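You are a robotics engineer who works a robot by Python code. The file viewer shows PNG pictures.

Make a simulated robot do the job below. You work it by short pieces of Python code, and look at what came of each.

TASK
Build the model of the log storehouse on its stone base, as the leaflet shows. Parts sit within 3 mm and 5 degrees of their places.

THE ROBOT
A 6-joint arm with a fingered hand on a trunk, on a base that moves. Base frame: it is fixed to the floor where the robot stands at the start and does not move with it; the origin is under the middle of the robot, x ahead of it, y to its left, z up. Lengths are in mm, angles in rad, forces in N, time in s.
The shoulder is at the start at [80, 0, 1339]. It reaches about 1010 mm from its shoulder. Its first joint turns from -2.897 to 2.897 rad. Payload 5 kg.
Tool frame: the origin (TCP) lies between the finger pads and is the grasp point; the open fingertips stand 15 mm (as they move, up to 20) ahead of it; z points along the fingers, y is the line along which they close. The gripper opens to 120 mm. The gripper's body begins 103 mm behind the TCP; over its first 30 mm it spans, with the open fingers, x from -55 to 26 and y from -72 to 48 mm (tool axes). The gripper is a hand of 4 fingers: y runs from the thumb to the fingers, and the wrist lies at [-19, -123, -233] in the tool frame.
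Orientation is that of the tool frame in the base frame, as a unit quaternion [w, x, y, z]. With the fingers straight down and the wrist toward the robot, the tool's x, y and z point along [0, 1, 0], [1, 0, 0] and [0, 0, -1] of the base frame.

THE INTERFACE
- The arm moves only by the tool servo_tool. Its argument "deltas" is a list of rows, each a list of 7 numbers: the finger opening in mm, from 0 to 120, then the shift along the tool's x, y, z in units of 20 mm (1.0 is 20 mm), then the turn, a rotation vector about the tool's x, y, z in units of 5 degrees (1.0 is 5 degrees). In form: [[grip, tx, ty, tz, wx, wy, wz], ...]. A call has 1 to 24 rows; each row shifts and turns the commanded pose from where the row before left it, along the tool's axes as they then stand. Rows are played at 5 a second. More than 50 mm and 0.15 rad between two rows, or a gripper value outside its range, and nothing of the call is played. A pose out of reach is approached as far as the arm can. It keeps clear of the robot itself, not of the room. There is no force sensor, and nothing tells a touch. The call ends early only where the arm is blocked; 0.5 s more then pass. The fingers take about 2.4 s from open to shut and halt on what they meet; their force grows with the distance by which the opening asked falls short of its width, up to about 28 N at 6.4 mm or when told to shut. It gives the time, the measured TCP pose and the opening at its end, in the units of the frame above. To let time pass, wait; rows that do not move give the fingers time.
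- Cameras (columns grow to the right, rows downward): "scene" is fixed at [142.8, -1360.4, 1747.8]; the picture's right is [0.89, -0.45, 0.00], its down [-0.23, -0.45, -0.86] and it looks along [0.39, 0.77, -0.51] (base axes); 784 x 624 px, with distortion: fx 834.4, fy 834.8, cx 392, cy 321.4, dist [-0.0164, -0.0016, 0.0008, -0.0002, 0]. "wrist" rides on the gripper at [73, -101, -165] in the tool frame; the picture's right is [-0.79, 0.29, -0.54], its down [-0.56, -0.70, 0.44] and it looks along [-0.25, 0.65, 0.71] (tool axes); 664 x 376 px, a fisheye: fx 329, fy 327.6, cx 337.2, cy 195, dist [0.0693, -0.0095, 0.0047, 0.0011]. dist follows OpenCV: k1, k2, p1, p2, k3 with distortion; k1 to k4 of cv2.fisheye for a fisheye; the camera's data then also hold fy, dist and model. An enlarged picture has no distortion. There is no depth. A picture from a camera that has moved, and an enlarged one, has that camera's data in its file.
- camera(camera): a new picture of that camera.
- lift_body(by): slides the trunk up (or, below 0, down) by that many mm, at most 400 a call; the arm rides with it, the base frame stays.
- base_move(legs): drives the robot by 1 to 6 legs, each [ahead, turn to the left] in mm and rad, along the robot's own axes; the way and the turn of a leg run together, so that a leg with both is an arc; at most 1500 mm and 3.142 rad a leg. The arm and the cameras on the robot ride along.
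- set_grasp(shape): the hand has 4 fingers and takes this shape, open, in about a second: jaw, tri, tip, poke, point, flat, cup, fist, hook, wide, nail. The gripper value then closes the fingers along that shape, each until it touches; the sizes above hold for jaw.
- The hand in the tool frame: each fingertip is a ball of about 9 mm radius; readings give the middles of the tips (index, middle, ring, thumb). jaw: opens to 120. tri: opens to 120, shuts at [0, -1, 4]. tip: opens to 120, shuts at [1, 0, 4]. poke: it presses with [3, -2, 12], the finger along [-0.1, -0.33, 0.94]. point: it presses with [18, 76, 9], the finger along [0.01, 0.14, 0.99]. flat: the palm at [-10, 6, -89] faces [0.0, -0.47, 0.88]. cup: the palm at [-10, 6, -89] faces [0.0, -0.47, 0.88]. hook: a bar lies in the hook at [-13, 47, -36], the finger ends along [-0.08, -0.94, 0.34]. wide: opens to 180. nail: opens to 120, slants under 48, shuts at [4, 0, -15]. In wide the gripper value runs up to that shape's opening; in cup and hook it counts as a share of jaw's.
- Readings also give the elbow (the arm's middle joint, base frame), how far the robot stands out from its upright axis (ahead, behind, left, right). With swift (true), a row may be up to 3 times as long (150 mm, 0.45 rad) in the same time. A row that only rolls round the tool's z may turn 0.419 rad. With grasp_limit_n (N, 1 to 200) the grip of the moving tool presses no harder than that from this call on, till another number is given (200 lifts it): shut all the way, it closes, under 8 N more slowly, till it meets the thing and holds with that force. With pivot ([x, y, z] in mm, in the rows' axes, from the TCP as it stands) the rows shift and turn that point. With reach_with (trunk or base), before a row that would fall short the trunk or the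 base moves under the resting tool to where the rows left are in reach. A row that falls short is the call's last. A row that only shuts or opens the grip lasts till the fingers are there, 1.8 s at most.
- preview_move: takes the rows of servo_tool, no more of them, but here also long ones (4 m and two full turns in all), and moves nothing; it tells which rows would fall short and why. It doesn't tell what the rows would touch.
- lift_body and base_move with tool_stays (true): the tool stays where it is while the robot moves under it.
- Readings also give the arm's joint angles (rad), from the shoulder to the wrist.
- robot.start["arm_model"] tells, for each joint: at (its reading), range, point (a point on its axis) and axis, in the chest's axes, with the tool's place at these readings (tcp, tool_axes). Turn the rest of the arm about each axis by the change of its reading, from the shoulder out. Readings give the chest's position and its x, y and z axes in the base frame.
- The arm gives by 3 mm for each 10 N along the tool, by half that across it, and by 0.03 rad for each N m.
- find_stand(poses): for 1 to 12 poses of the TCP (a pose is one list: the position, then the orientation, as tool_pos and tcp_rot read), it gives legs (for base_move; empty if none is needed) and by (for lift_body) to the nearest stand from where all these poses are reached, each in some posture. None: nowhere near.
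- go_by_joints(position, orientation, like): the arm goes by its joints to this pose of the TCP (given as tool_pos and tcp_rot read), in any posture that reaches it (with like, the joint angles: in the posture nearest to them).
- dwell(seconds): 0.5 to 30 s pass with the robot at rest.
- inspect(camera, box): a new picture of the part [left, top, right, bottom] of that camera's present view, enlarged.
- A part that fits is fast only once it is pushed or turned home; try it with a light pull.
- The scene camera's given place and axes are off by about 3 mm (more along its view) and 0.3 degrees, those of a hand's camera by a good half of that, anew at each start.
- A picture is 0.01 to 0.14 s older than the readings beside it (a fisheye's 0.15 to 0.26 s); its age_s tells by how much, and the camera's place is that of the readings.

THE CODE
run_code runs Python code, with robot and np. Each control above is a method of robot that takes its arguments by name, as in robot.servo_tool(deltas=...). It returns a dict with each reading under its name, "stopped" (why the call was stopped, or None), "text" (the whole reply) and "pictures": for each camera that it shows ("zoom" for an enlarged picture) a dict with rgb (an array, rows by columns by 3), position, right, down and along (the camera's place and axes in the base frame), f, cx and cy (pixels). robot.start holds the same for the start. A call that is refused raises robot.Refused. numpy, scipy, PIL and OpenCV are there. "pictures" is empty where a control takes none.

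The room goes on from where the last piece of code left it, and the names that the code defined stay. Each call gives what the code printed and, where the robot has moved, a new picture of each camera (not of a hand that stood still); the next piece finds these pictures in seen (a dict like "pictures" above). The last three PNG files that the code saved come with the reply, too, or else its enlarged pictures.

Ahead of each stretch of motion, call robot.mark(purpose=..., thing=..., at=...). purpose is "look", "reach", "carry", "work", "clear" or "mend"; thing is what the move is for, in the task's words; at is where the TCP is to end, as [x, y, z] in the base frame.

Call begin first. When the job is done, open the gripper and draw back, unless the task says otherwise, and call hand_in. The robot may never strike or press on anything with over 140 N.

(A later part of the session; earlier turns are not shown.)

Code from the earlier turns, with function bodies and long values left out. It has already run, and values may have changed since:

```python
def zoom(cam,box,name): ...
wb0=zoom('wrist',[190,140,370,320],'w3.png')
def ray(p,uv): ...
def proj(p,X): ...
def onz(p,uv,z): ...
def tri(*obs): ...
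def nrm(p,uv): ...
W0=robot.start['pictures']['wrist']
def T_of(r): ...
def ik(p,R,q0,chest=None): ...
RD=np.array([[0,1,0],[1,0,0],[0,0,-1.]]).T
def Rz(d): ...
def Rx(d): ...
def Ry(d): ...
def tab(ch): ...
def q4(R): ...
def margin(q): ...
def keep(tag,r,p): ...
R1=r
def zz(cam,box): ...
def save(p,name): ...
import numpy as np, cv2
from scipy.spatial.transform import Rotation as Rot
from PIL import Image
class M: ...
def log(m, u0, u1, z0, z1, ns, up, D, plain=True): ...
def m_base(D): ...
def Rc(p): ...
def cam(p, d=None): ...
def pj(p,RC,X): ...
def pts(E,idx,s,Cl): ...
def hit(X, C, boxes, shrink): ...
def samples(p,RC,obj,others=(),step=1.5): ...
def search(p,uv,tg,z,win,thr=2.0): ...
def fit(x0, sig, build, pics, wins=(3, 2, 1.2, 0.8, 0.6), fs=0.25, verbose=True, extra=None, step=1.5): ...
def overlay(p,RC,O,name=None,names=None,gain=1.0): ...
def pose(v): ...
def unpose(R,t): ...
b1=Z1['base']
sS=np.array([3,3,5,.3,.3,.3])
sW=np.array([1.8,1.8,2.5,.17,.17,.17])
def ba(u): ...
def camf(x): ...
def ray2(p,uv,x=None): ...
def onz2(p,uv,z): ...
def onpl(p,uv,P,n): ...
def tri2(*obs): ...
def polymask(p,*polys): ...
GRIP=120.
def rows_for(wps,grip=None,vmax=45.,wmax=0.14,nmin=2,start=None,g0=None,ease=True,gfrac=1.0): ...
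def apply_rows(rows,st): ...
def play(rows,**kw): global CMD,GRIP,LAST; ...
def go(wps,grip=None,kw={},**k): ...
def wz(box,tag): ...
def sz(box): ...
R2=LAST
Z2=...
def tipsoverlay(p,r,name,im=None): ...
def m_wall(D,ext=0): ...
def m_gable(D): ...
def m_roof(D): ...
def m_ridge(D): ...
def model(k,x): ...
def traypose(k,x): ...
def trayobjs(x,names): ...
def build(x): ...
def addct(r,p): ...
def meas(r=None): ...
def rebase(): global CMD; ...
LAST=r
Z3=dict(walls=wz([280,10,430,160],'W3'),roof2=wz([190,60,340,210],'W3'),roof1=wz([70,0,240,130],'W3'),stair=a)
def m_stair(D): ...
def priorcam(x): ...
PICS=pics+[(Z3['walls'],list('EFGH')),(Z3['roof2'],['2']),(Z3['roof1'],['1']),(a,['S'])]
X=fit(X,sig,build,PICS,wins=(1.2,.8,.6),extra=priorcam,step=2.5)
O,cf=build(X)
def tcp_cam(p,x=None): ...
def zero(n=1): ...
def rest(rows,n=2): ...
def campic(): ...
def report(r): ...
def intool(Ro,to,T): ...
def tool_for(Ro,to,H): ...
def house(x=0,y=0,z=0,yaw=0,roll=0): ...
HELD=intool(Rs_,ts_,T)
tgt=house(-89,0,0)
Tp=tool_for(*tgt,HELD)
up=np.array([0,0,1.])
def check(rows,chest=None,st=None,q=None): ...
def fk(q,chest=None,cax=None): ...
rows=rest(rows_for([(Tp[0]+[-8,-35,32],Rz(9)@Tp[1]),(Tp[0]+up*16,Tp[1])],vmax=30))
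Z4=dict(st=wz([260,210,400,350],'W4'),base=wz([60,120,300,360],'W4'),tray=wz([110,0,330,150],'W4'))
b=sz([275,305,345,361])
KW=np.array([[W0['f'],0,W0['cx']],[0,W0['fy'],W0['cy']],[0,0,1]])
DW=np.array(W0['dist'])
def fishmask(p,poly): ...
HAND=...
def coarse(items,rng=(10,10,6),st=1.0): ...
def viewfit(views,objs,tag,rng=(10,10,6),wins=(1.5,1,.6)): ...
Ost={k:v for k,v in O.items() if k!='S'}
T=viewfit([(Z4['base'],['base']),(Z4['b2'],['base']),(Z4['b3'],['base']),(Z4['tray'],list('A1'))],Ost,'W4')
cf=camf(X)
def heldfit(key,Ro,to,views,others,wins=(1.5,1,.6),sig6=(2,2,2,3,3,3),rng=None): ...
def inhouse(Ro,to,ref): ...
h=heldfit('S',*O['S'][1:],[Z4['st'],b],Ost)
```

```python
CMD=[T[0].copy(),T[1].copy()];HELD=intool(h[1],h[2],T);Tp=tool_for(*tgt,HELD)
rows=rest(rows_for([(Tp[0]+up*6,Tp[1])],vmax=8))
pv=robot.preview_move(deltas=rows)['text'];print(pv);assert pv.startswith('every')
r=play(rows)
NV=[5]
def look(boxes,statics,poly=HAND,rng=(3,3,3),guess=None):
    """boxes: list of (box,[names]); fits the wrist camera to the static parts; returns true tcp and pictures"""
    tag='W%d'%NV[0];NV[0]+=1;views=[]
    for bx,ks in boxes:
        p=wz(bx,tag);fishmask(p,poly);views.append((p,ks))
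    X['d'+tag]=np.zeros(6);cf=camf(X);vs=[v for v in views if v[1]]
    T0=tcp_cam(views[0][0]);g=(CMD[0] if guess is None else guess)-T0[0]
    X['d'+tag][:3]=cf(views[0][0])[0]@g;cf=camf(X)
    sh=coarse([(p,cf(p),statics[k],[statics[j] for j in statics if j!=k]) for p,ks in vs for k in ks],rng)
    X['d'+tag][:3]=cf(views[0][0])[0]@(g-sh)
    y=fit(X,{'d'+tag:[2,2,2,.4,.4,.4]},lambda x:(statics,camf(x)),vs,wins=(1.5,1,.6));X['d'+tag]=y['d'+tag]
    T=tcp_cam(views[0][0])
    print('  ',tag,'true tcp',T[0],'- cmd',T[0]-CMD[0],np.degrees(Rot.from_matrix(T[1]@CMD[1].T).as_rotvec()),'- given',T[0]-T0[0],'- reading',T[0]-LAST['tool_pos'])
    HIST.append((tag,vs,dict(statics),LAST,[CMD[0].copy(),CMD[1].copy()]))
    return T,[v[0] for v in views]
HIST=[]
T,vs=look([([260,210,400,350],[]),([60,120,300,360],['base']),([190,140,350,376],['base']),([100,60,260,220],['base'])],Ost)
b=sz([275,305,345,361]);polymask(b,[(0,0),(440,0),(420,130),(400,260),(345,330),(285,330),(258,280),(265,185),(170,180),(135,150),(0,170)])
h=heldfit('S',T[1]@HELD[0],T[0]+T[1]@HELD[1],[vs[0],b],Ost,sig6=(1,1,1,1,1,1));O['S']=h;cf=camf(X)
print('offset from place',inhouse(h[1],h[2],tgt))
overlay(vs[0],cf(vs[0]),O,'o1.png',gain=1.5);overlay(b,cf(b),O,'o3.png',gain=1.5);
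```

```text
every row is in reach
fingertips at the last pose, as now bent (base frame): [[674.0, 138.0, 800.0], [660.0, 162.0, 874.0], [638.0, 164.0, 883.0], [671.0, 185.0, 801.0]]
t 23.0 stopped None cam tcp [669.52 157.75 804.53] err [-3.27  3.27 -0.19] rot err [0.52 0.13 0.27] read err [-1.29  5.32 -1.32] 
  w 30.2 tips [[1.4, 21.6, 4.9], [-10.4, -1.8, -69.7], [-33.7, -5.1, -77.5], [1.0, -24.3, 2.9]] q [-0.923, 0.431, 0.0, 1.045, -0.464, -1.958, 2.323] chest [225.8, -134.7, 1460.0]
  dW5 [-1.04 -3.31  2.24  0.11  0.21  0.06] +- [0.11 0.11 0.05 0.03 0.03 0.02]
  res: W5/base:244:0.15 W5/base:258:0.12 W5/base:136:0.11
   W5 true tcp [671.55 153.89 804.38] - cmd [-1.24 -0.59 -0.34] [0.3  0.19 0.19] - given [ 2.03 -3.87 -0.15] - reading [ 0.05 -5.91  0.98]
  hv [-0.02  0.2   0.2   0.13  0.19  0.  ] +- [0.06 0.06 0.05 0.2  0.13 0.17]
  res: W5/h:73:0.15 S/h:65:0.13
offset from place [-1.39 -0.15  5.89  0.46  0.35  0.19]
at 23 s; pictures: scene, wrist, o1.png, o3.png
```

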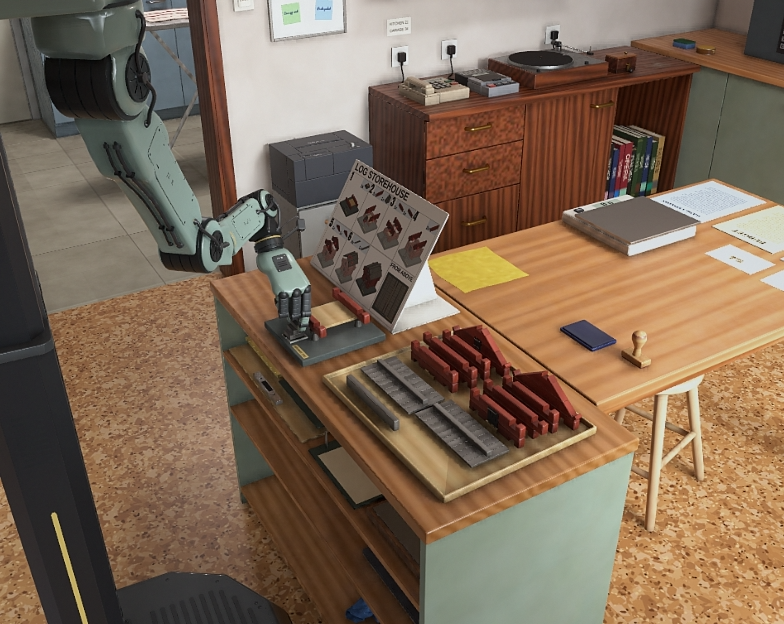

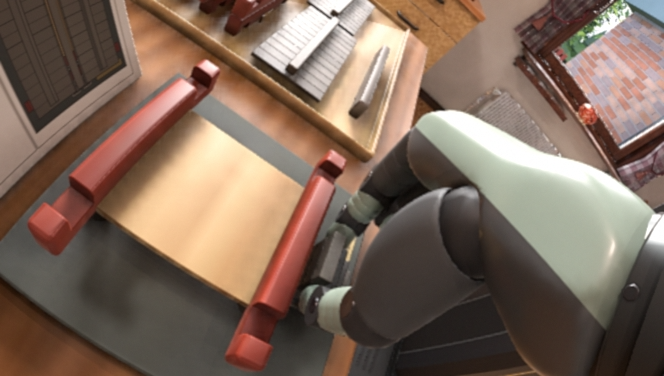

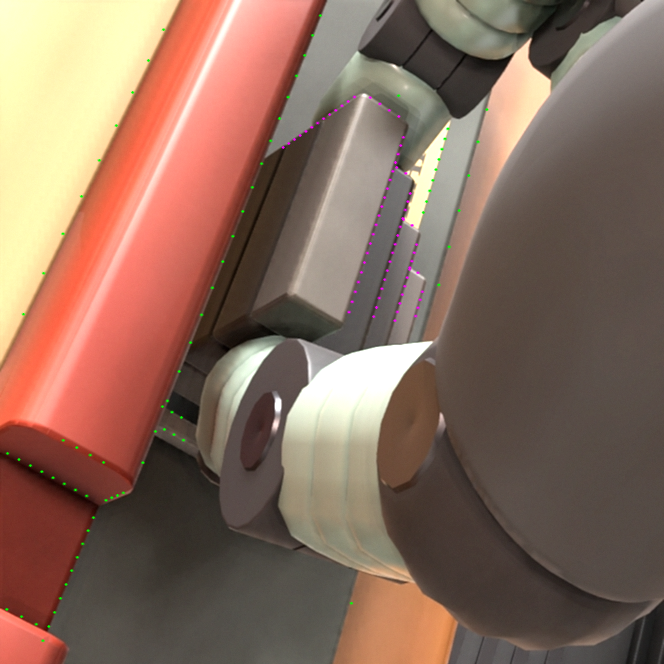

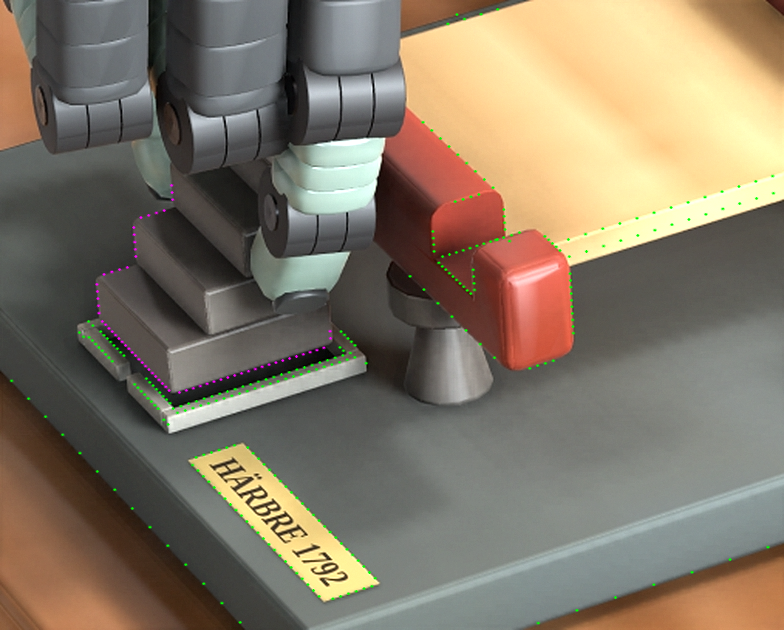

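```python
CMD=[T[0].copy(),T[1].copy()];HELD=intool(h[1],h[2],T)
off=h[2]-tgt[1]
p1=CMD[0]-off*[1,1,0]+[0,0,-.8]
rows=rows_for([(p1,CMD[1])],nmin=1,ease=False);rows+=rows_for([(p1+[0,0,-5.2],CMD[1])],vmax=3,start=apply_rows(rows,CMD),ease=False)
r=play(rest(rows))
T,vs=look([([260,210,400,350],[]),([60,120,300,360],['base']),([190,140,350,376],['base']),([100,60,260,220],['base'])],Ost)
b=sz([275,305,345,361]);polymask(b,[(0,0),(440,0),(420,150),(400,280),(345,350),(285,350),(250,300),(260,210),(170,200),(130,230),(0,190)])
h=heldfit('S',T[1]@HELD[0],T[0]+T[1]@HELD[1],[vs[0],b],Ost,sig6=(1,1,1,1,1,1));O['S']=h;cf=camf(X)
print('offset from place',inhouse(h[1],h[2],tgt))
overlay(b,cf(b),O,'o3.png',gain=1.5);
```

```text
t 24.1 stopped None cam tcp [671.26 158.91 800.58] err [-1.66  4.76  2.2 ] rot err [ 0.06 -0.54  0.06] read err [1.68 6.85 2.52] 
  w 30.9 tips [[0.7, 22.7, 4.8], [-10.4, -1.8, -69.7], [-33.7, -5.1, -77.5], [0.0, -24.5, 2.8]] q [-0.925, 0.442, 0.0, 1.018, -0.469, -1.941, 2.335] chest [225.1, -135.4, 1460.1]
  dW6 [-0.71 -4.27  2.18  0.13  0.19  0.05] +- [0.1  0.11 0.05 0.03 0.03 0.02]
  res: W6/base:233:0.13 W6/base:259:0.13 W6/base:135:0.11
   W6 true tcp [673.72 154.3  801.11] - cmd [0.79 0.15 2.73] [-0.17 -0.5   0.  ] - given [ 2.46 -4.61  0.54] - reading [-0.88 -6.7   0.21]
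  hv [ 0.21 -0.06  0.55  0.18 -1.05 -0.31] +- [0.06 0.06 0.06 0.19 0.11 0.16]
  res: W6/h:67:0.09 S/h:39:0.04
offset from place [ 1.27 -0.1   3.11  0.34 -1.2  -0.11]
at 24 s; pictures: scene, wrist, o3.png
```

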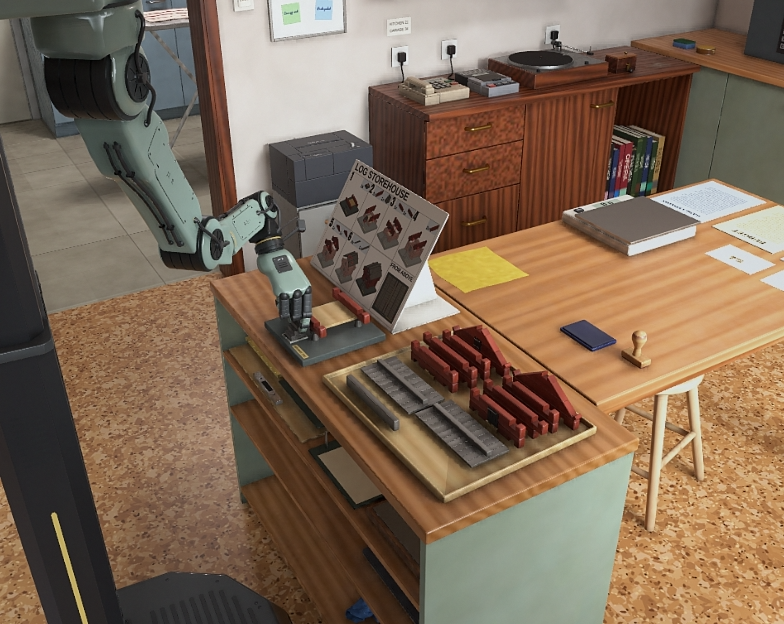

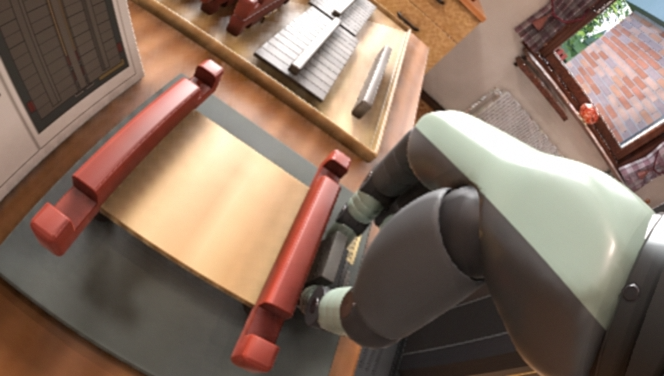

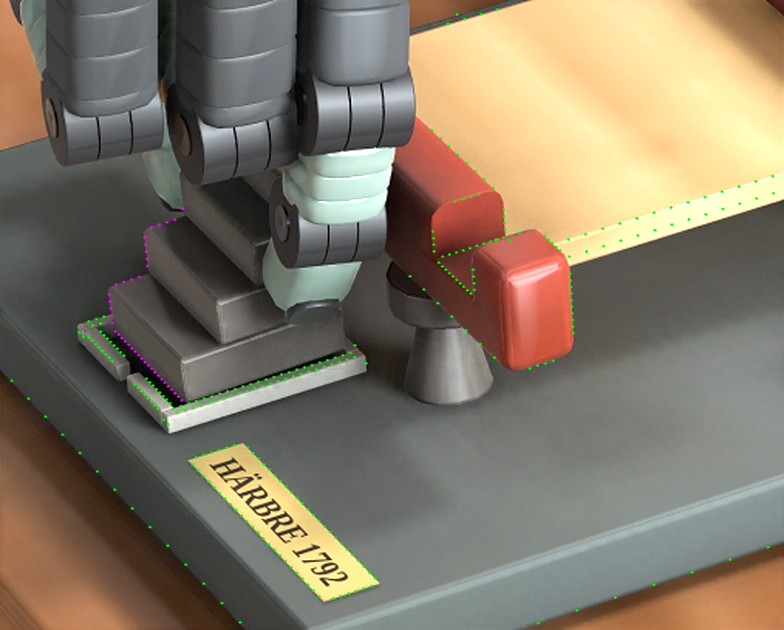

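```python
robot.mark(purpose='mend',thing='stairs',at=Tp[0].tolist())
hx=house()[0][:,0]
c0=CMD[0].copy()
rows=rows_for([(c0-hx*.7+up*2.8,CMD[1])],nmin=1,ease=False)
rows+=rows_for([(c0-hx*1.2+up*2.8,CMD[1])],nmin=1,ease=False,start=apply_rows(rows,CMD))
rows+=rows_for([(c0-hx*1.2-up*.2,CMD[1])],nmin=2,ease=False,start=apply_rows(rows,CMD))
r=play(rest(rows))
T,vs=look([([260,210,400,350],[]),([60,120,300,360],['base']),([190,140,350,376],['base']),([100,60,260,220],['base'])],Ost)
b=sz([275,305,345,361]);polymask(b,[(0,0),(440,0),(420,150),(400,280),(345,350),(285,350),(250,300),(260,210),(170,200),(130,230),(0,190)])
h=heldfit('S',T[1]@HELD[0],T[0]+T[1]@HELD[1],[vs[0],b],Ost,sig6=(1,1,1,1,1,1));O['S']=h;cf=camf(X)
print('offset from place',inhouse(h[1],h[2],tgt))
overlay(b,cf(b),O,'o3.png',gain=1.5);
```

```text
t 25.4 stopped None cam tcp [668.8  158.22 801.65] err [-2.92  4.17  3.47] rot err [ 0.04 -0.41  0.02] read err [-0.53  5.95  1.52] 
  w 30.9 tips [[0.7, 22.7, 4.8], [-10.4, -1.8, -69.7], [-33.7, -5.1, -77.5], [0.8, -25.1, 3.4]] q [-0.929, 0.435, 0.0, 1.025, -0.468, -1.943, 2.339] chest [225.0, -135.5, 1460.0]
  dW7 [-1.34 -2.98  3.5   0.15  0.08  0.11] +- [0.1  0.11 0.05 0.03 0.03 0.02]
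  res: W7/base:238:0.14 W7/base:260:0.12 W7/base:136:0.10
   W7 true tcp [671.08 153.84 800.12] - cmd [-0.64 -0.21  1.94] [-0.15 -0.49 -0.02] - given [ 2.28 -4.38 -1.54] - reading [-0.12 -6.16  0.42]
  hv [ 2.22  0.01  0.09  0.59 -5.1  -0.54] +- [0.06 0.07 0.07 0.22 0.11 0.17]
  res: W7/h:69:0.08 S/h:21:0.04
offset from place [ 0.61 -0.42  1.65  0.44 -5.26 -0.35]
at 25 s; pictures: scene, wrist, o3.png
```

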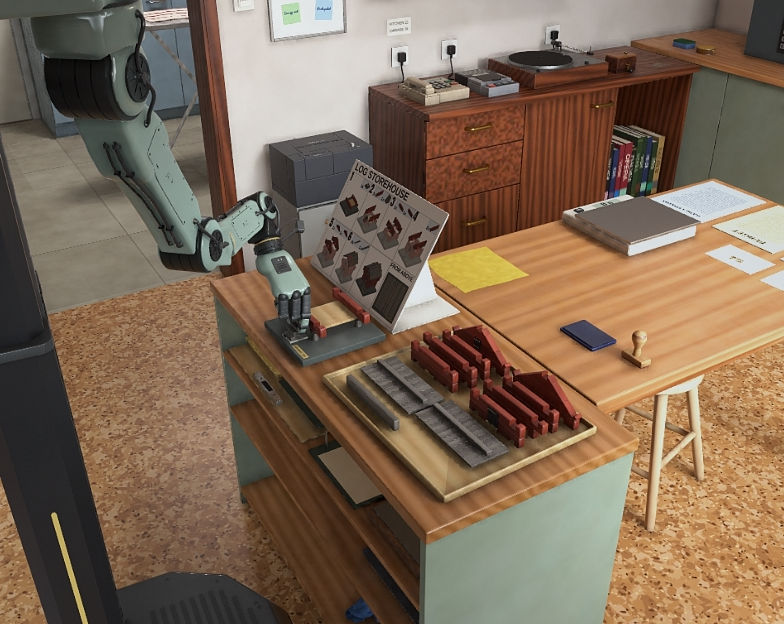

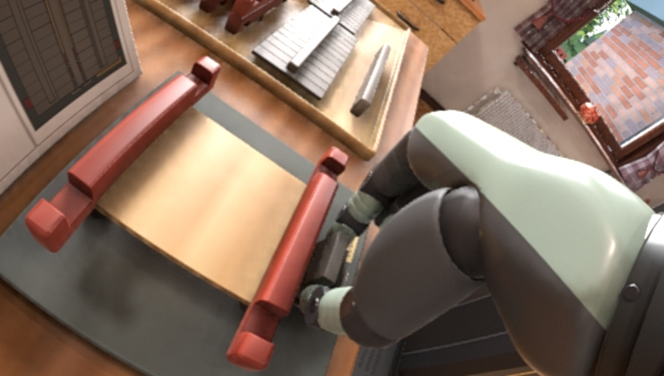

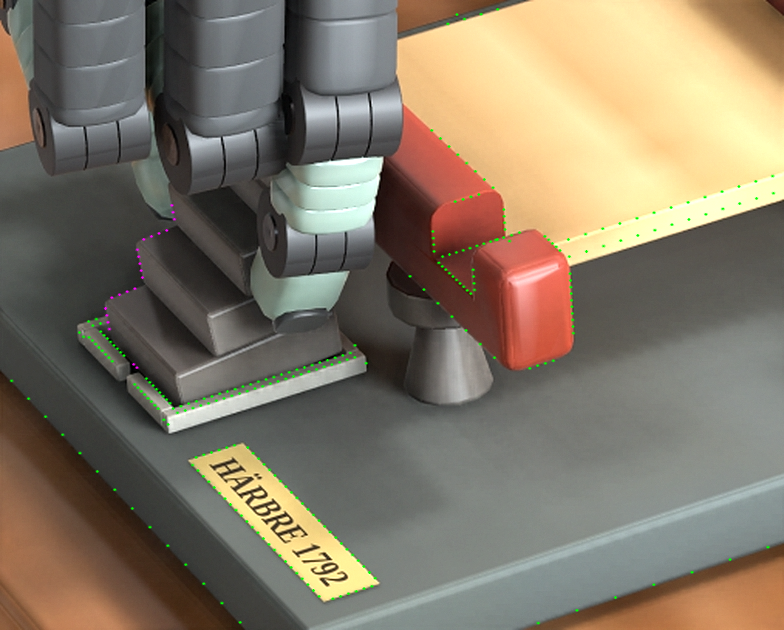

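```python
c0=CMD[0].copy()
rows=rows_for([(c0-hx*1.6+up*.7,CMD[1])],nmin=2,ease=False)
r=play(rest(rows))
T,vs=look([([260,210,400,350],[]),([60,120,300,360],['base']),([190,140,350,376],['base']),([100,60,260,220],['base'])],Ost)
b=sz([275,305,345,361]);polymask(b,[(0,0),(440,0),(420,150),(400,280),(345,350),(285,350),(240,300),(250,210),(170,200),(130,230),(0,190)])
h=heldfit('S',h[1],h[2],[vs[0],b],Ost,sig6=(2,2,2,2,4,2),rng=(3,2,3));O['S']=h;cf=camf(X)
print('offset from place',inhouse(h[1],h[2],tgt))
overlay(b,cf(b),O,'o3.png',gain=1.5);
```

```text
t 26.3 stopped None cam tcp [668.71 158.2  801.77] err [-1.42  4.27  2.89] rot err [ 0.03 -0.42  0.01] read err [0.97 6.07 0.92] 
  w 30.9 tips [[0.7, 22.7, 4.8], [-10.4, -1.8, -69.7], [-33.7, -5.1, -77.5], [0.8, -25.1, 3.4]] q [-0.929, 0.435, 0.0, 1.025, -0.468, -1.943, 2.339] chest [225.0, -135.5, 1460.0]
  dW8 [-1.41 -2.96  3.52  0.13  0.06  0.11] +- [0.1  0.11 0.05 0.03 0.03 0.02]
  res: W8/base:234:0.12 W8/base:259:0.13 W8/base:134:0.10
   W8 true tcp [671.05 153.91 800.12] - cmd [ 0.91 -0.01  1.24] [-0.13 -0.5  -0.02] - given [ 2.33 -4.28 -1.65] - reading [-0.05 -6.09  0.32]
  hv [ 0.02  0.04 -0.01  0.04 -0.14  0.01] +- [0.06 0.07 0.07 0.22 0.11 0.17]
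  res: W8/h:70:0.09 S/h:21:0.05
offset from place [ 0.64 -0.39  1.64  0.47 -5.4  -0.34]
at 26 s; pictures: scene, wrist, o3.png
```

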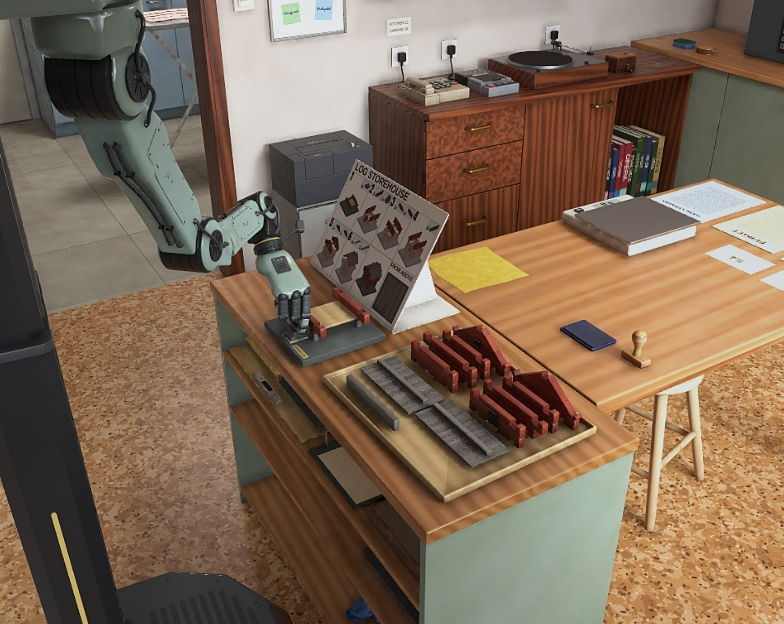

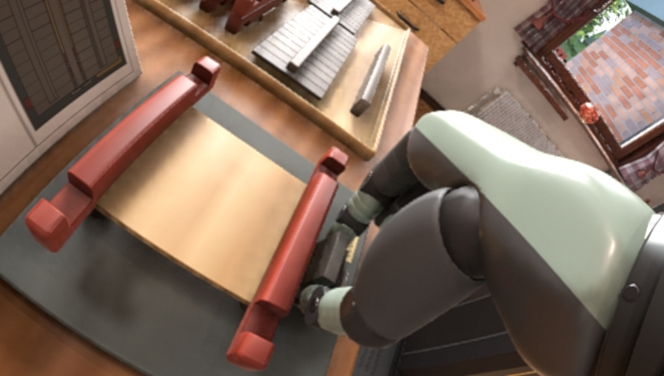

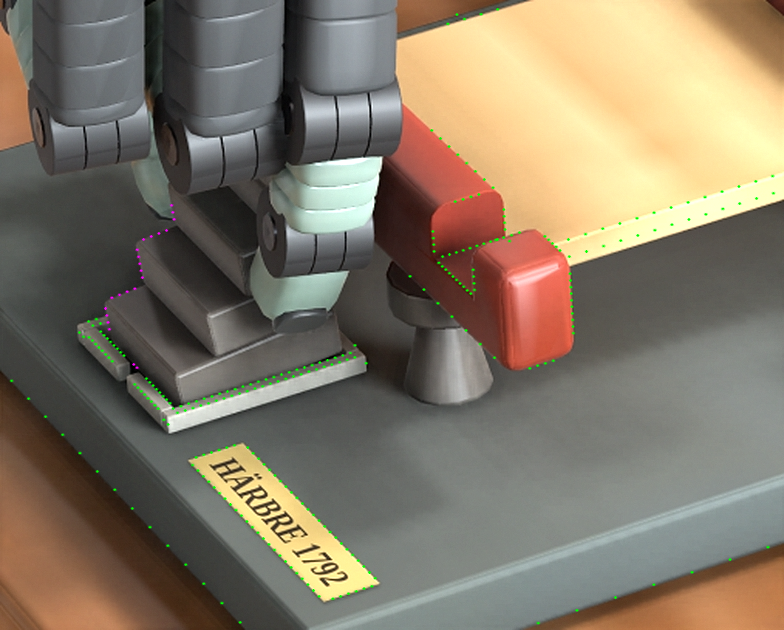

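```python
c0=CMD[0].copy()
rows=rows_for([(c0-hx*1.8,CMD[1])],nmin=1,ease=False)
r=play(rest(rows))
T,vs=look([([260,210,400,350],[]),([60,120,300,360],['base']),([190,140,350,376],['base']),([100,60,260,220],['base'])],Ost)
b=sz([275,305,345,361]);polymask(b,[(0,0),(440,0),(420,150),(400,280),(345,350),(285,350),(240,300),(250,210),(170,200),(130,230),(0,190)])
h=heldfit('S',h[1],h[2],[vs[0],b],Ost,sig6=(2,2,2,2,4,2),rng=(3,2,3));O['S']=h;cf=camf(X)
print('offset from place',inhouse(h[1],h[2],tgt))
overlay(b,cf(b),O,'o3.png',gain=1.5);
```

```text
t 27.0 stopped None cam tcp [666.97 158.1  799.91] err [-1.37  4.32  1.03] rot err [ 0.   -0.44  0.02] read err [0.86 7.02 1.92] 
  w 31.1 tips [[0.7, 22.7, 4.8], [-10.4, -1.8, -69.7], [-33.7, -5.1, -77.5], [0.8, -25.1, 3.4]] q [-0.93, 0.431, 0.0, 1.028, -0.468, -1.943, 2.34] chest [226.8, -135.3, 1460.5]
  dW9 [-1.45 -3.43  2.81  0.14 -0.01  0.11] +- [0.1  0.11 0.05 0.03 0.03 0.02]
  res: W9/base:233:0.13 W9/base:258:0.13 W9/base:135:0.10
   W9 true tcp [669.99 154.08 798.81] - cmd [ 1.65  0.3  -0.07] [-0.12 -0.57  0.03] - given [ 3.02 -4.02 -1.1 ] - reading [ 0.79 -6.72 -1.99]
  hv [-0.01  0.83 -1.1   3.68  0.07  0.73] +- [0.09 0.07 0.09 0.28 0.15 0.21]
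  res: W9/h:67:0.19 S/h:17:0.15
offset from place [-0.88 -0.43  1.03  4.17 -5.61  0.21]
at 27 s; pictures: scene, wrist, o3.png
```

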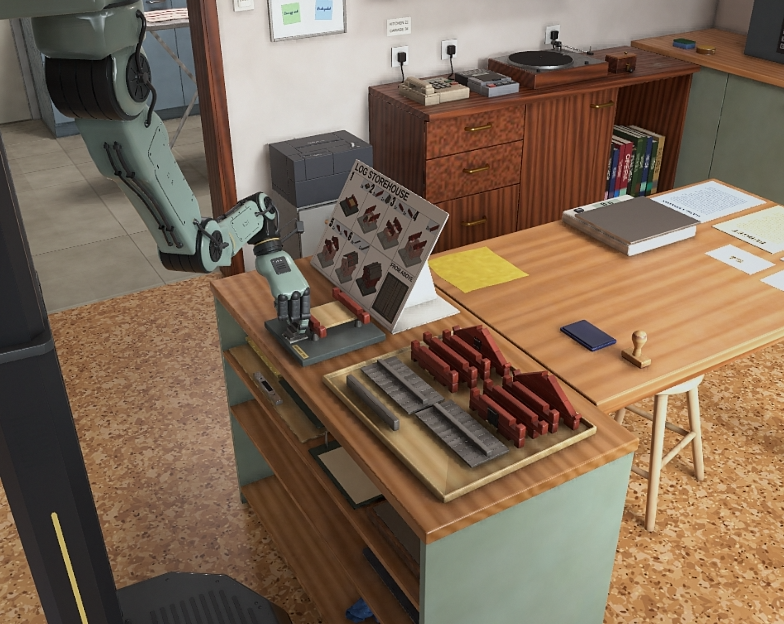

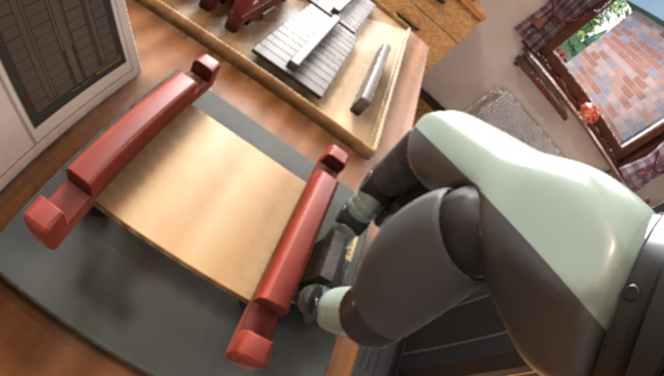

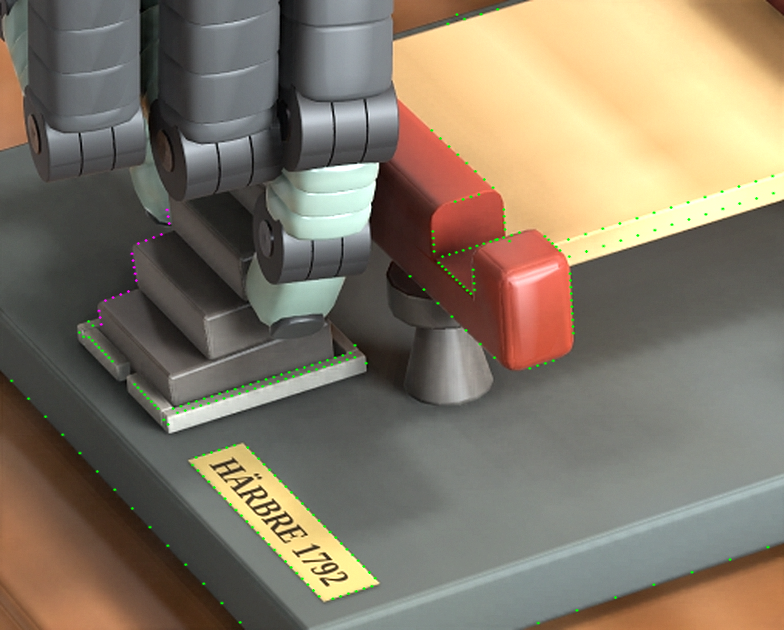

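```python
robot.mark(purpose='clear',thing='stairs',at=(CMD[0]+up*50).tolist())
r=play([[52.,0,0,0,0,0,0]])
def lift(by):
    global LAST
    LAST=robot.lift_body(by=by);CMD[0]=CMD[0]+up*by;report(LAST)
lift(45)
b=sz([275,305,345,361])
h=heldfit('S',*tgt,[b],Ost,sig6=(2,2,.3,2,2,2));O['S']=h;cf=camf(X)
print('offset from place',inhouse(h[1],h[2],tgt))
overlay(b,cf(b),O,'o3.png',gain=1.5);
```

```text
t 28.6 stopped None cam tcp [666.6  158.34 797.73] err [-1.74  4.56 -1.15] rot err [ 0.05 -0.34  0.02] read err [0.96 6.72 0.82] 
  w 51.3 tips [[-0.4, 34.5, 5.7], [-11.2, -3.8, -56.1], [-33.0, -8.6, -65.8], [0.8, -36.7, 3.5]] q [-0.932, 0.431, 0.0, 1.025, -0.464, -1.943, 2.342] chest [226.5, -135.2, 1460.6]
t 29.7 stopped None cam tcp [666.75 158.31 843.62] err [-1.58  4.53 -0.26] rot err [-0.05 -0.35  0.04] read err [ 1.56  6.82 -0.88] 
  w 51.4 tips [[-0.4, 34.5, 5.7], [-11.2, -3.8, -56.1], [-33.0, -8.6, -65.8], [-0.3, -37.6, 3.0]] q [-0.932, 0.431, 0.0, 1.028, -0.466, -1.944, 2.34] chest [226.9, -135.5, 1504.0]
  hv [-1.38 -0.36  0.03 -0.63  0.88  0.41] +- [0.18 0.47 0.29 0.5  0.24 0.3 ]
  res: S/h:60:0.08
offset from place [-1.4  -0.25  0.03 -0.55  0.93  0.41]
at 30 s; pictures: scene, wrist, o3.png
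```

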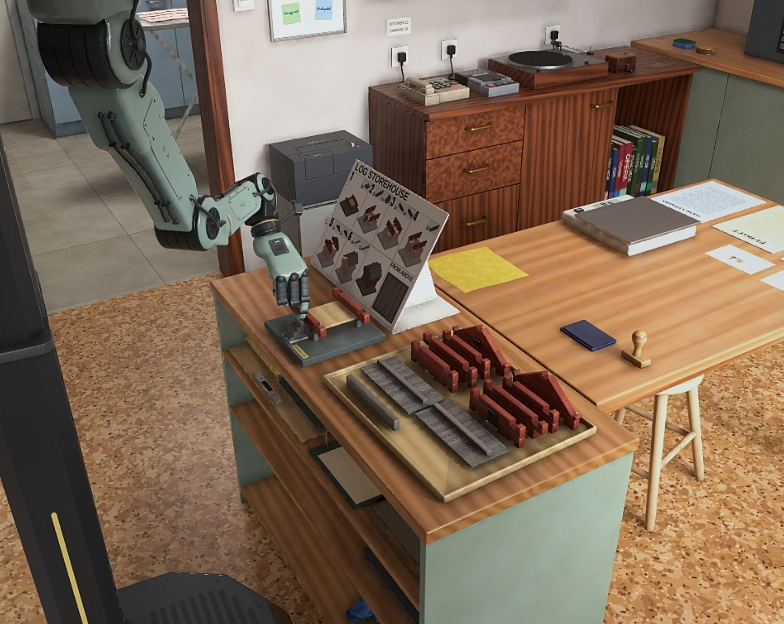

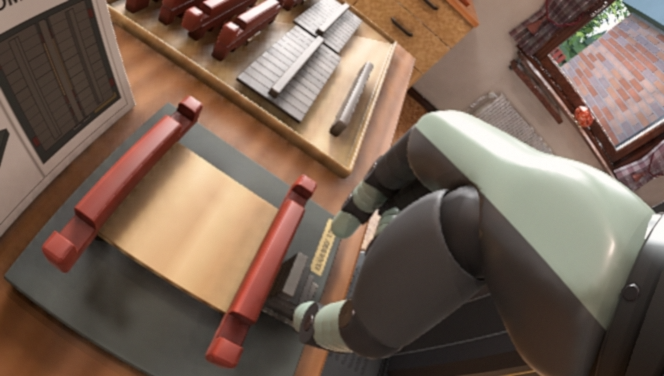

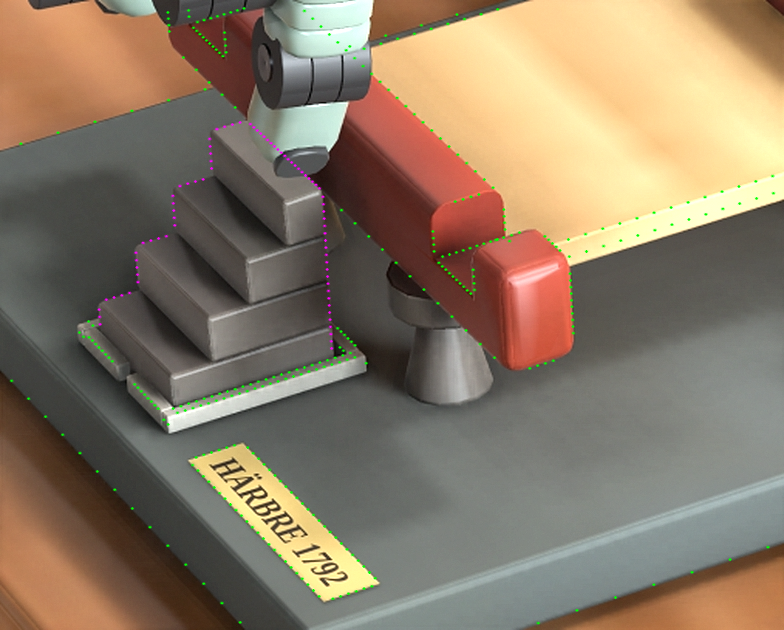

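```python
PL={'S':h}   # placed parts, poses relative to the house
def rel(o): Rb,tb=house();return (Rb.T@o[1],Rb.T@(o[2]-tb))
PLR={'S':rel(h)}
for k in ('dW6','dW7','dW8','dW9'): X.pop(k,None)
SV={'dW0':np.array([1.2,1.2,1.2,.12,.12,.12]),'dW2':np.array([2,2,2,.2,.2,.2])};sV=np.array([.7,.7,.7,.09,.09,.09])
def priorcam(x): return np.r_[x['dS']/(sS*2),x['dW']/np.array([4,4,3,.25,.25,.25]),np.concatenate([x[k]/SV.get(k,sV) for k in x if k.startswith('dW') and k!='dW'])]
PICS2=PICS+[(Z4['base'],['base']),(Z4['b2'],['base']),(Z4['b3'],['base']),(Z4['tray'],list('A1'))]+HIST[0][1]
sig=dict(base=[9,9,9,1],dS=sS*10,dW=sW*10,**{k:sV*20 for k in X if k.startswith('dW') and k!='dW'},zt=9,**{'p'+k:[9,9,1] for k in 'ABCEFGSDH12Q'},nw=.3,t=.3,nd=.3,h=.3,zs=.3,L=.5,r=.3,re=.3,fz=.3,fy=.3,ft=1)
X=fit(X,sig,build,PICS2,wins=(.8,.6),extra=priorcam,step=2.5)
for nm,p_,rd in [('W0',wb0,robot.start['tool_pos']),('W1',b1,R1['tool_pos']),('W2',Z2['stair'],R2['tool_pos']),('W3',Z3['stair'],[727.3,-348,787]),('W4',Z4['st'],[673.2,157.8,813.8]),('W5',HIST[0][1][0][0],HIST[0][3]['tool_pos'])]:
    T_=tcp_cam(p_);print(nm,'cam-derived tcp - reading (tool axes)',T_[1].T@(T_[0]-rd))
```

```text
base [754.62 166.1  767.79   4.58] +- [0.53 0.51 2.7  0.09]
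  dS [-2.02 -2.71 -6.32 -0.15 -0.13  0.33] +- [2.44 2.35 1.45 0.01 0.08 0.05]
  dW [-1.87 -1.68  0.61  0.04  0.19  0.01] +- [1.57 1.29 1.94 0.06 0.06 0.07]
  dW0 [ 0.3  -0.14  0.28 -0.07 -0.01 -0.05] +- [0.47 0.65 0.47 0.05 0.05 0.04]
  dW1 [-0.44  0.13 -0.26  0.04 -0.05 -0.07] +- [0.47 0.47 0.43 0.05 0.05 0.05]
  dW2 [ 0.94  0.3   0.23  0.1  -0.19  0.12] +- [0.46 0.51 0.46 0.05 0.05 0.04]
  dW3 [ 0.43 -0.13 -0.31 -0.06 -0.05  0.04] +- [0.46 0.5  0.46 0.05 0.05 0.04]
  dW4 [ 0.03 -0.86  0.71  0.02  0.06  0.01] +- [0.45 0.47 0.42 0.04 0.05 0.04]
  dW5 [-0.3   0.81 -0.22  0.03  0.11  0.03] +- [0.45 0.47 0.42 0.05 0.05 0.04]
  zt 755.9 +- [2.7]
  pA [ 875.36 -103.14    5.3 ] +- [0.52 0.49 0.09]
  pB [ 917.05 -109.37    5.24] +- [0.52 0.5  0.09]
  pC [956.96 -95.71   5.27] +- [0.51 0.52 0.09]
  pE [ 894.68 -312.16    5.26] +- [0.7  0.49 0.09]
  pF [ 934.52 -298.56    5.3 ] +- [0.69 0.5  0.09]
  pG [ 976.25 -304.64    5.29] +- [0.69 0.52 0.1 ]
  pS [ 730.5  -352.25   95.18] +- [0.74 0.52 0.12]
  pD [997.84 -91.71   5.23] +- [0.51 0.54 0.09]
  pH [1017.21 -300.83    5.23] +- [0.69 0.55 0.09]
  p1 [ 794.69 -110.74    5.26] +- [0.52 0.49 0.09]
  p2 [ 820.98 -302.98    4.8 ] +- [0.69 0.49 0.09]
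  pQ [ 711.22 -143.38    5.25] +- [0.54 0.53 0.09]
  nw 17.31 +- [0.02]
  t 15.68 +- [0.02]
  nd 11.48 +- [0.02]
  h 23.79 +- [0.01]
  zs 25.71 +- [0.03]
  L 153.86 +- [0.04]
  r 3.43 +- [0.04]
  re 3.49 +- [0.06]
  fz 32.14 +- [0.05]
  fy 44.8 +- [0.02]
  ft 4.86 +- [0.21]
  res: S/base:490:0.10 S/base:436:0.08 S/base:138:0.06 W0/base:501:0.10 W0/base:175:0.12 W0/base:187:0.08 W0/base:170:0.06 W0/base:285:0.06 W1/base:512:0.19 W1/base:98:0.16 S/A:141:0.09 S/B:102:0.06 S/C:91:0.07 S/D:193:0.16 S/E:146:0.08 S/F:106:0.08 S/G:97:0.04 S/H:198:0.15 W1/A:90:0.18 W1/B:103:0.13 W1/C:142:0.16 W1/D:218:0.33 W1/1:54:0.11 S/S:72:0.06 S/1:168:0.08 S/Q:82:0.03 S/2:173:0.08 S/H:107:0.10 S/H:74:0.11 S/1:93:0.13 S/2:39:0.14 S/Q:36:0.04 S/F:56:0.07 W1/B:87:0.13 W2/S:87:0.06 W2/E:101:0.08 W2/F:65:0.09 W2/G:85:0.10 W2/H:142:0.19 W2/2:114:0.08 W2/E:74:0.13 W2/1:127:0.07 W2/A:92:0.11 W2/Q:40:0.03 W2/A:75:0.05 W2/B:55:0.06 W2/C:43:0.07 W2/D:61:0.18 W3/E:97:0.08 W3/F:64:0.08 W3/G:74:0.06 W3/H:123:0.22 W3/2:88:0.05 W3/1:123:0.07 W3/S:89:0.07 W4/base:221:0.10 W4/base:205:0.14 W4/base:99:0.05 W4/A:80:0.17 W4/1:106:0.11 W5/base:188:0.11 W5/base:189:0.11 W5/base:101:0.08
W0 cam-derived tcp - reading (tool axes) [ 0.49  1.44 -0.67]
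W1 cam-derived tcp - reading (tool axes) [ 1.27 -0.07 -0.49]
W2 cam-derived tcp - reading (tool axes) [ 0.12 -0.55  0.21]
W3 cam-derived tcp - reading (tool axes) [-2.18  0.69  1.08]
W4 cam-derived tcp - reading (tool axes) [ 1.15  3.77 -0.39]
W5 cam-derived tcp - reading (tool axes) [ 0.8   2.44 -1.04]
at 30 s; pictures: none, as the robot has not moved
```

```python
O,cf=build(X)
def statics():
    O,_=build(X);Rb,tb=house()
    for k,(R_,t_) in PLR.items(): O[k]=(O[k][0],Rb@R_,tb+Rb@t_)
    return O
O=statics()
RAW=[]
def play(rows,**kw):
    global CMD,GRIP,LAST
    for i in range(0,len(rows),24):
        c0=[CMD[0].copy(),CMD[1].copy()]
        r=robot.servo_tool(deltas=rows[i:i+24],**kw);CMD=apply_rows(rows[i:i+24],CMD);GRIP=rows[i:i+24][-1][0];LAST=r
        RAW.append((c0,rows[i:i+24],r))
        if r['stopped'] or 'out of reach' in r['text']: print(r['text']);break
    report(r);return r
def safe(rows,**kw):
    mg=check(rows);print(len(rows),'rows, margins',[float(v) for v in mg])
    pv=robot.preview_move(deltas=rows[:24])['text']
    assert pv.startswith('every'),pv
    return play(rows,**kw)
CMD=tcp_cam(campic())
RA,tA=O['A'][1:];gA=tA+up*40;RG=Rz(5.25)@RD
robot.mark(purpose='reach',thing='side wall',at=gA.tolist())
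LAST=robot.set_grasp(shape='tri');GRIP=120.;print(LAST['fingertips'],LAST['gripper_width'])
def slerp(Ra,Rb,f): return Rot.from_rotvec(f*Rot.from_matrix(Rb@Ra.T).as_rotvec()).as_matrix()@Ra
rows=rest(rows_for([(CMD[0]+[25,-35,22],slerp(CMD[1],RG,.18)),(gA+[-15,20,60],slerp(CMD[1],RG,.93)),(gA+up*35,RG)],30.))
r=safe(rows)
```

```text
[[11.4, 67.8, 4.2], [-11.9, 62.9, 4.3], [-33.0, -8.6, -65.8], [-0.6, -68.6, 2.4]] 109.9
15 rows, margins [0.08, 0.1, 0.17, 0.27, 0.38, 0.51, 0.63, 0.76, 0.87, 0.96, 1.01, 1.05, 0.99, 0.99, 0.99]
t 34.2 stopped None cam tcp [ 871.85 -100.58  830.04] err [-3.52  2.56 -0.86] rot err [ 0.13  0.01 -0.19] read err [-1.46  1.54 -0.8 ] 
  w 28.9 tips [[11.4, 22.4, 4.8], [-11.2, 24.2, 4.5], [-33.0, -8.6, -65.8], [-0.3, -25.3, 4.7]] q [-0.04, 0.171, 0.0, 1.379, 0.061, -0.909, -0.098] chest [227.0, -136.0, 1504.0]
at 34 s; pictures: scene, wrist
```

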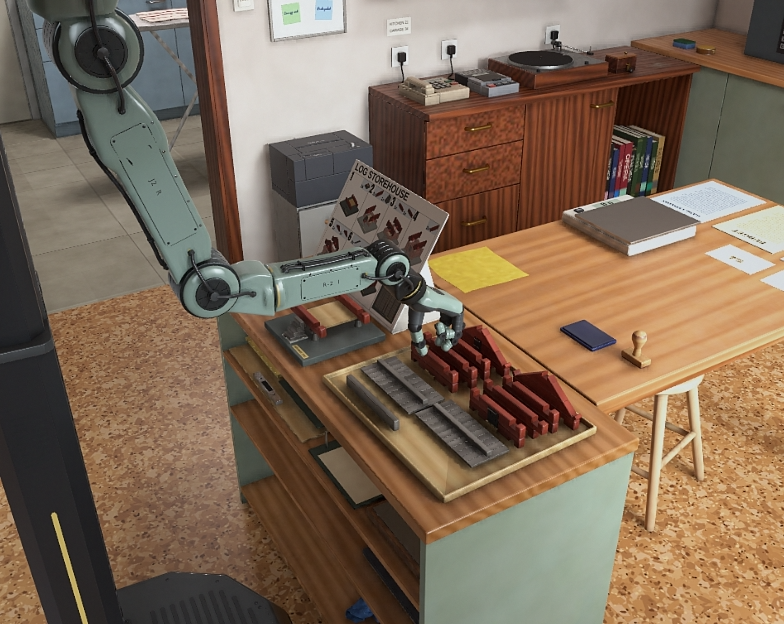

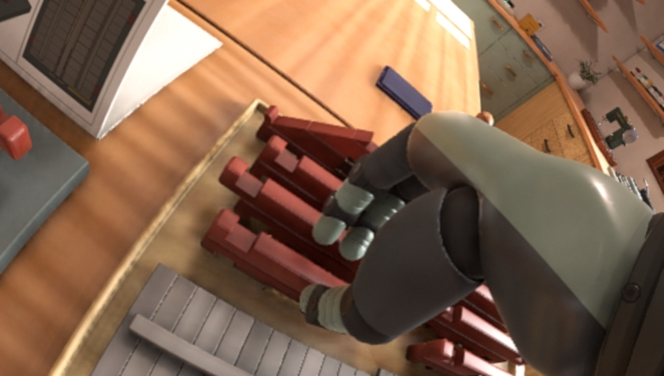

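```python
HAND3=[(311,228),(328,200),(348,178),(370,153),(406,130),(418,113),(450,106),(500,120),(560,153),(610,173),(664,208),(664,376),(560,376),(510,337),(485,292),(440,320),(385,349),(345,342),(301,324),(296,295),(308,281),(351,283),(356,262),(340,259),(337,245),(318,247)]
O=statics()
T,vs=look([([190,160,350,320],list('ABC')),([230,90,380,240],list('CD')),([100,250,260,376],['1'])],O,HAND3,rng=(6,6,4))
b=sz([400,300,480,380]);cf=camf(X)
def tipsov(p,T,name,im=None):
    im=p['rgb'].copy() if im is None else im
    uv,z=pj(p,camf(X)(p),T[0]+np.array(LAST['fingertips'])@T[1].T)
    for a_,b_ in zip(uv,z): cv2.circle(im,(int(a_[0]*16),int(a_[1]*16)),int(16*9*p['f']/b_),(255,0,0),1,cv2.LINE_AA,4)
    Image.fromarray(im).save(name)
a=wz([290,170,400,280],vs[0]['tag'])
tipsov(b,T,'o1.png');tipsov(vs[0],T,'o2.png',overlay(vs[0],cf(vs[0]),O));tipsov(a,T,'o3.png')
print('tcp in wall frame',RA.T@(T[0]-tA))
```

```text
dW10 [ 1.38 -0.14  1.34  0.05 -0.05 -0.01] +- [0.19 0.17 0.08 0.04 0.04 0.02]
  res: W10/A:134:0.10 W10/B:115:0.09 W10/C:44:0.10 W10/C:92:0.12 W10/D:115:0.23 W10/1:47:0.12
   W10 true tcp [ 873.39 -101.58  829.83] - cmd [-1.97  1.57 -1.06] [ 0.17  0.01 -0.13] - given [ 1.55 -1.   -0.2 ] - reading [-0.51  0.02 -0.27]
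tcp in wall frame [-1.82  1.74 73.94]
at 34 s; pictures: o1.png, o2.png, o3.png
```

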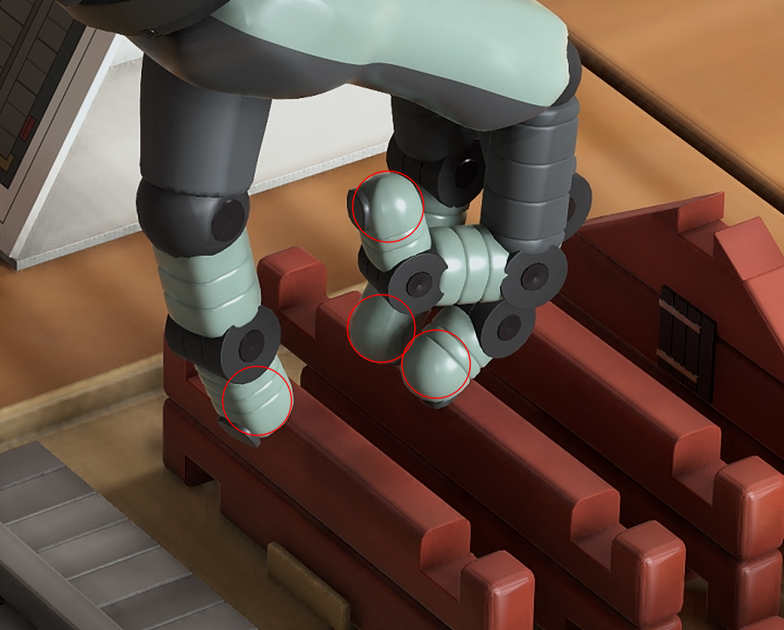

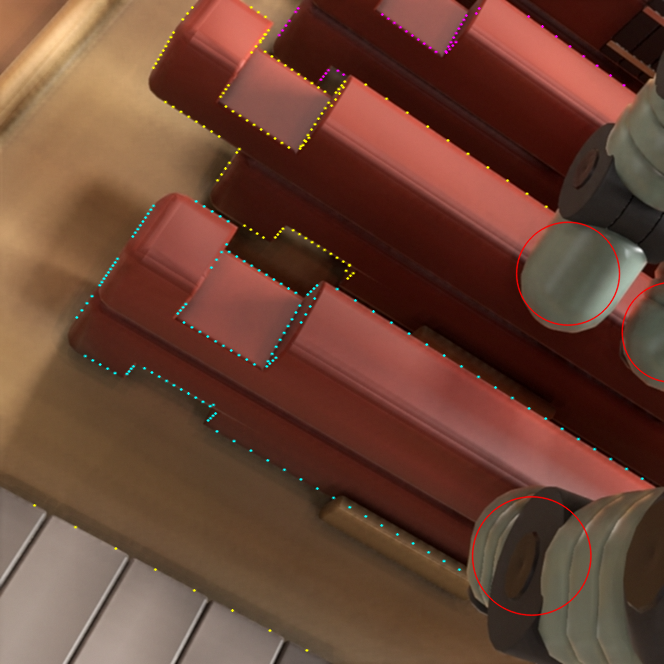

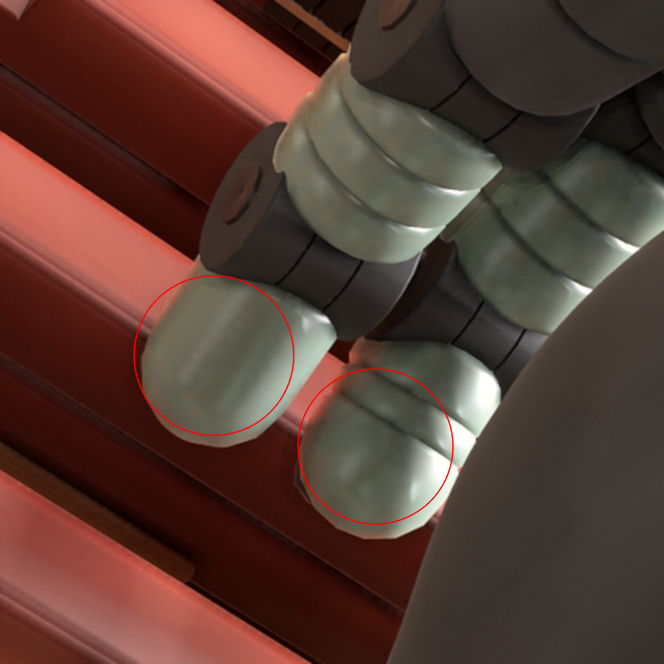

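```python
def tool_pt(p,uv,xt): return T[1].T@(onpl(p,uv,T[0]+T[1][:,0]*xt,T[1][:,0])-T[0])
print('index DIP disc',tool_pt(a,(243,195),21),'PIP',tool_pt(a,(397,12),21),'PIP scene',tool_pt(b,(466,167),1))
print('middle DIP disc',tool_pt(b,(508,329),-21),'back',tool_pt(b,(534,318),-21),tool_pt(b,(505,358),-21),'nail',tool_pt(b,(440,406),-13))
print('thumb IP disc',tool_pt(b,(252,342),-11),tool_pt(vs[0],(522,557),11),'MCP',tool_pt(b,(225,218),-12),'outer',tool_pt(b,(166,325),8),'nail',tool_pt(b,(240,440),-2))
b2=sz([428,322,468,354]);a2=wz([320,150,390,220],vs[0]['tag'])
tipsov(b2,T,'o1.png');tipsov(a2,T,'o2.png')
```

```text
index DIP disc [ 21.    30.62 -11.24] PIP [ 21.    43.62 -34.18] PIP scene [  1.    40.9  -44.31]
middle DIP disc [-21.    40.13  -6.09] back [-21.    48.53  -6.65] [-21.    39.52   2.73] nail [-13.    24.76  16.98]
thumb IP disc [-11.   -34.42 -22.18] [ 11.   -36.58 -18.75] MCP [-12.   -44.03 -63.16] outer [  8.   -48.38 -22.01] nail [ -2.   -31.51  13.91]
at 34 s; pictures: o1.png, o2.png
```

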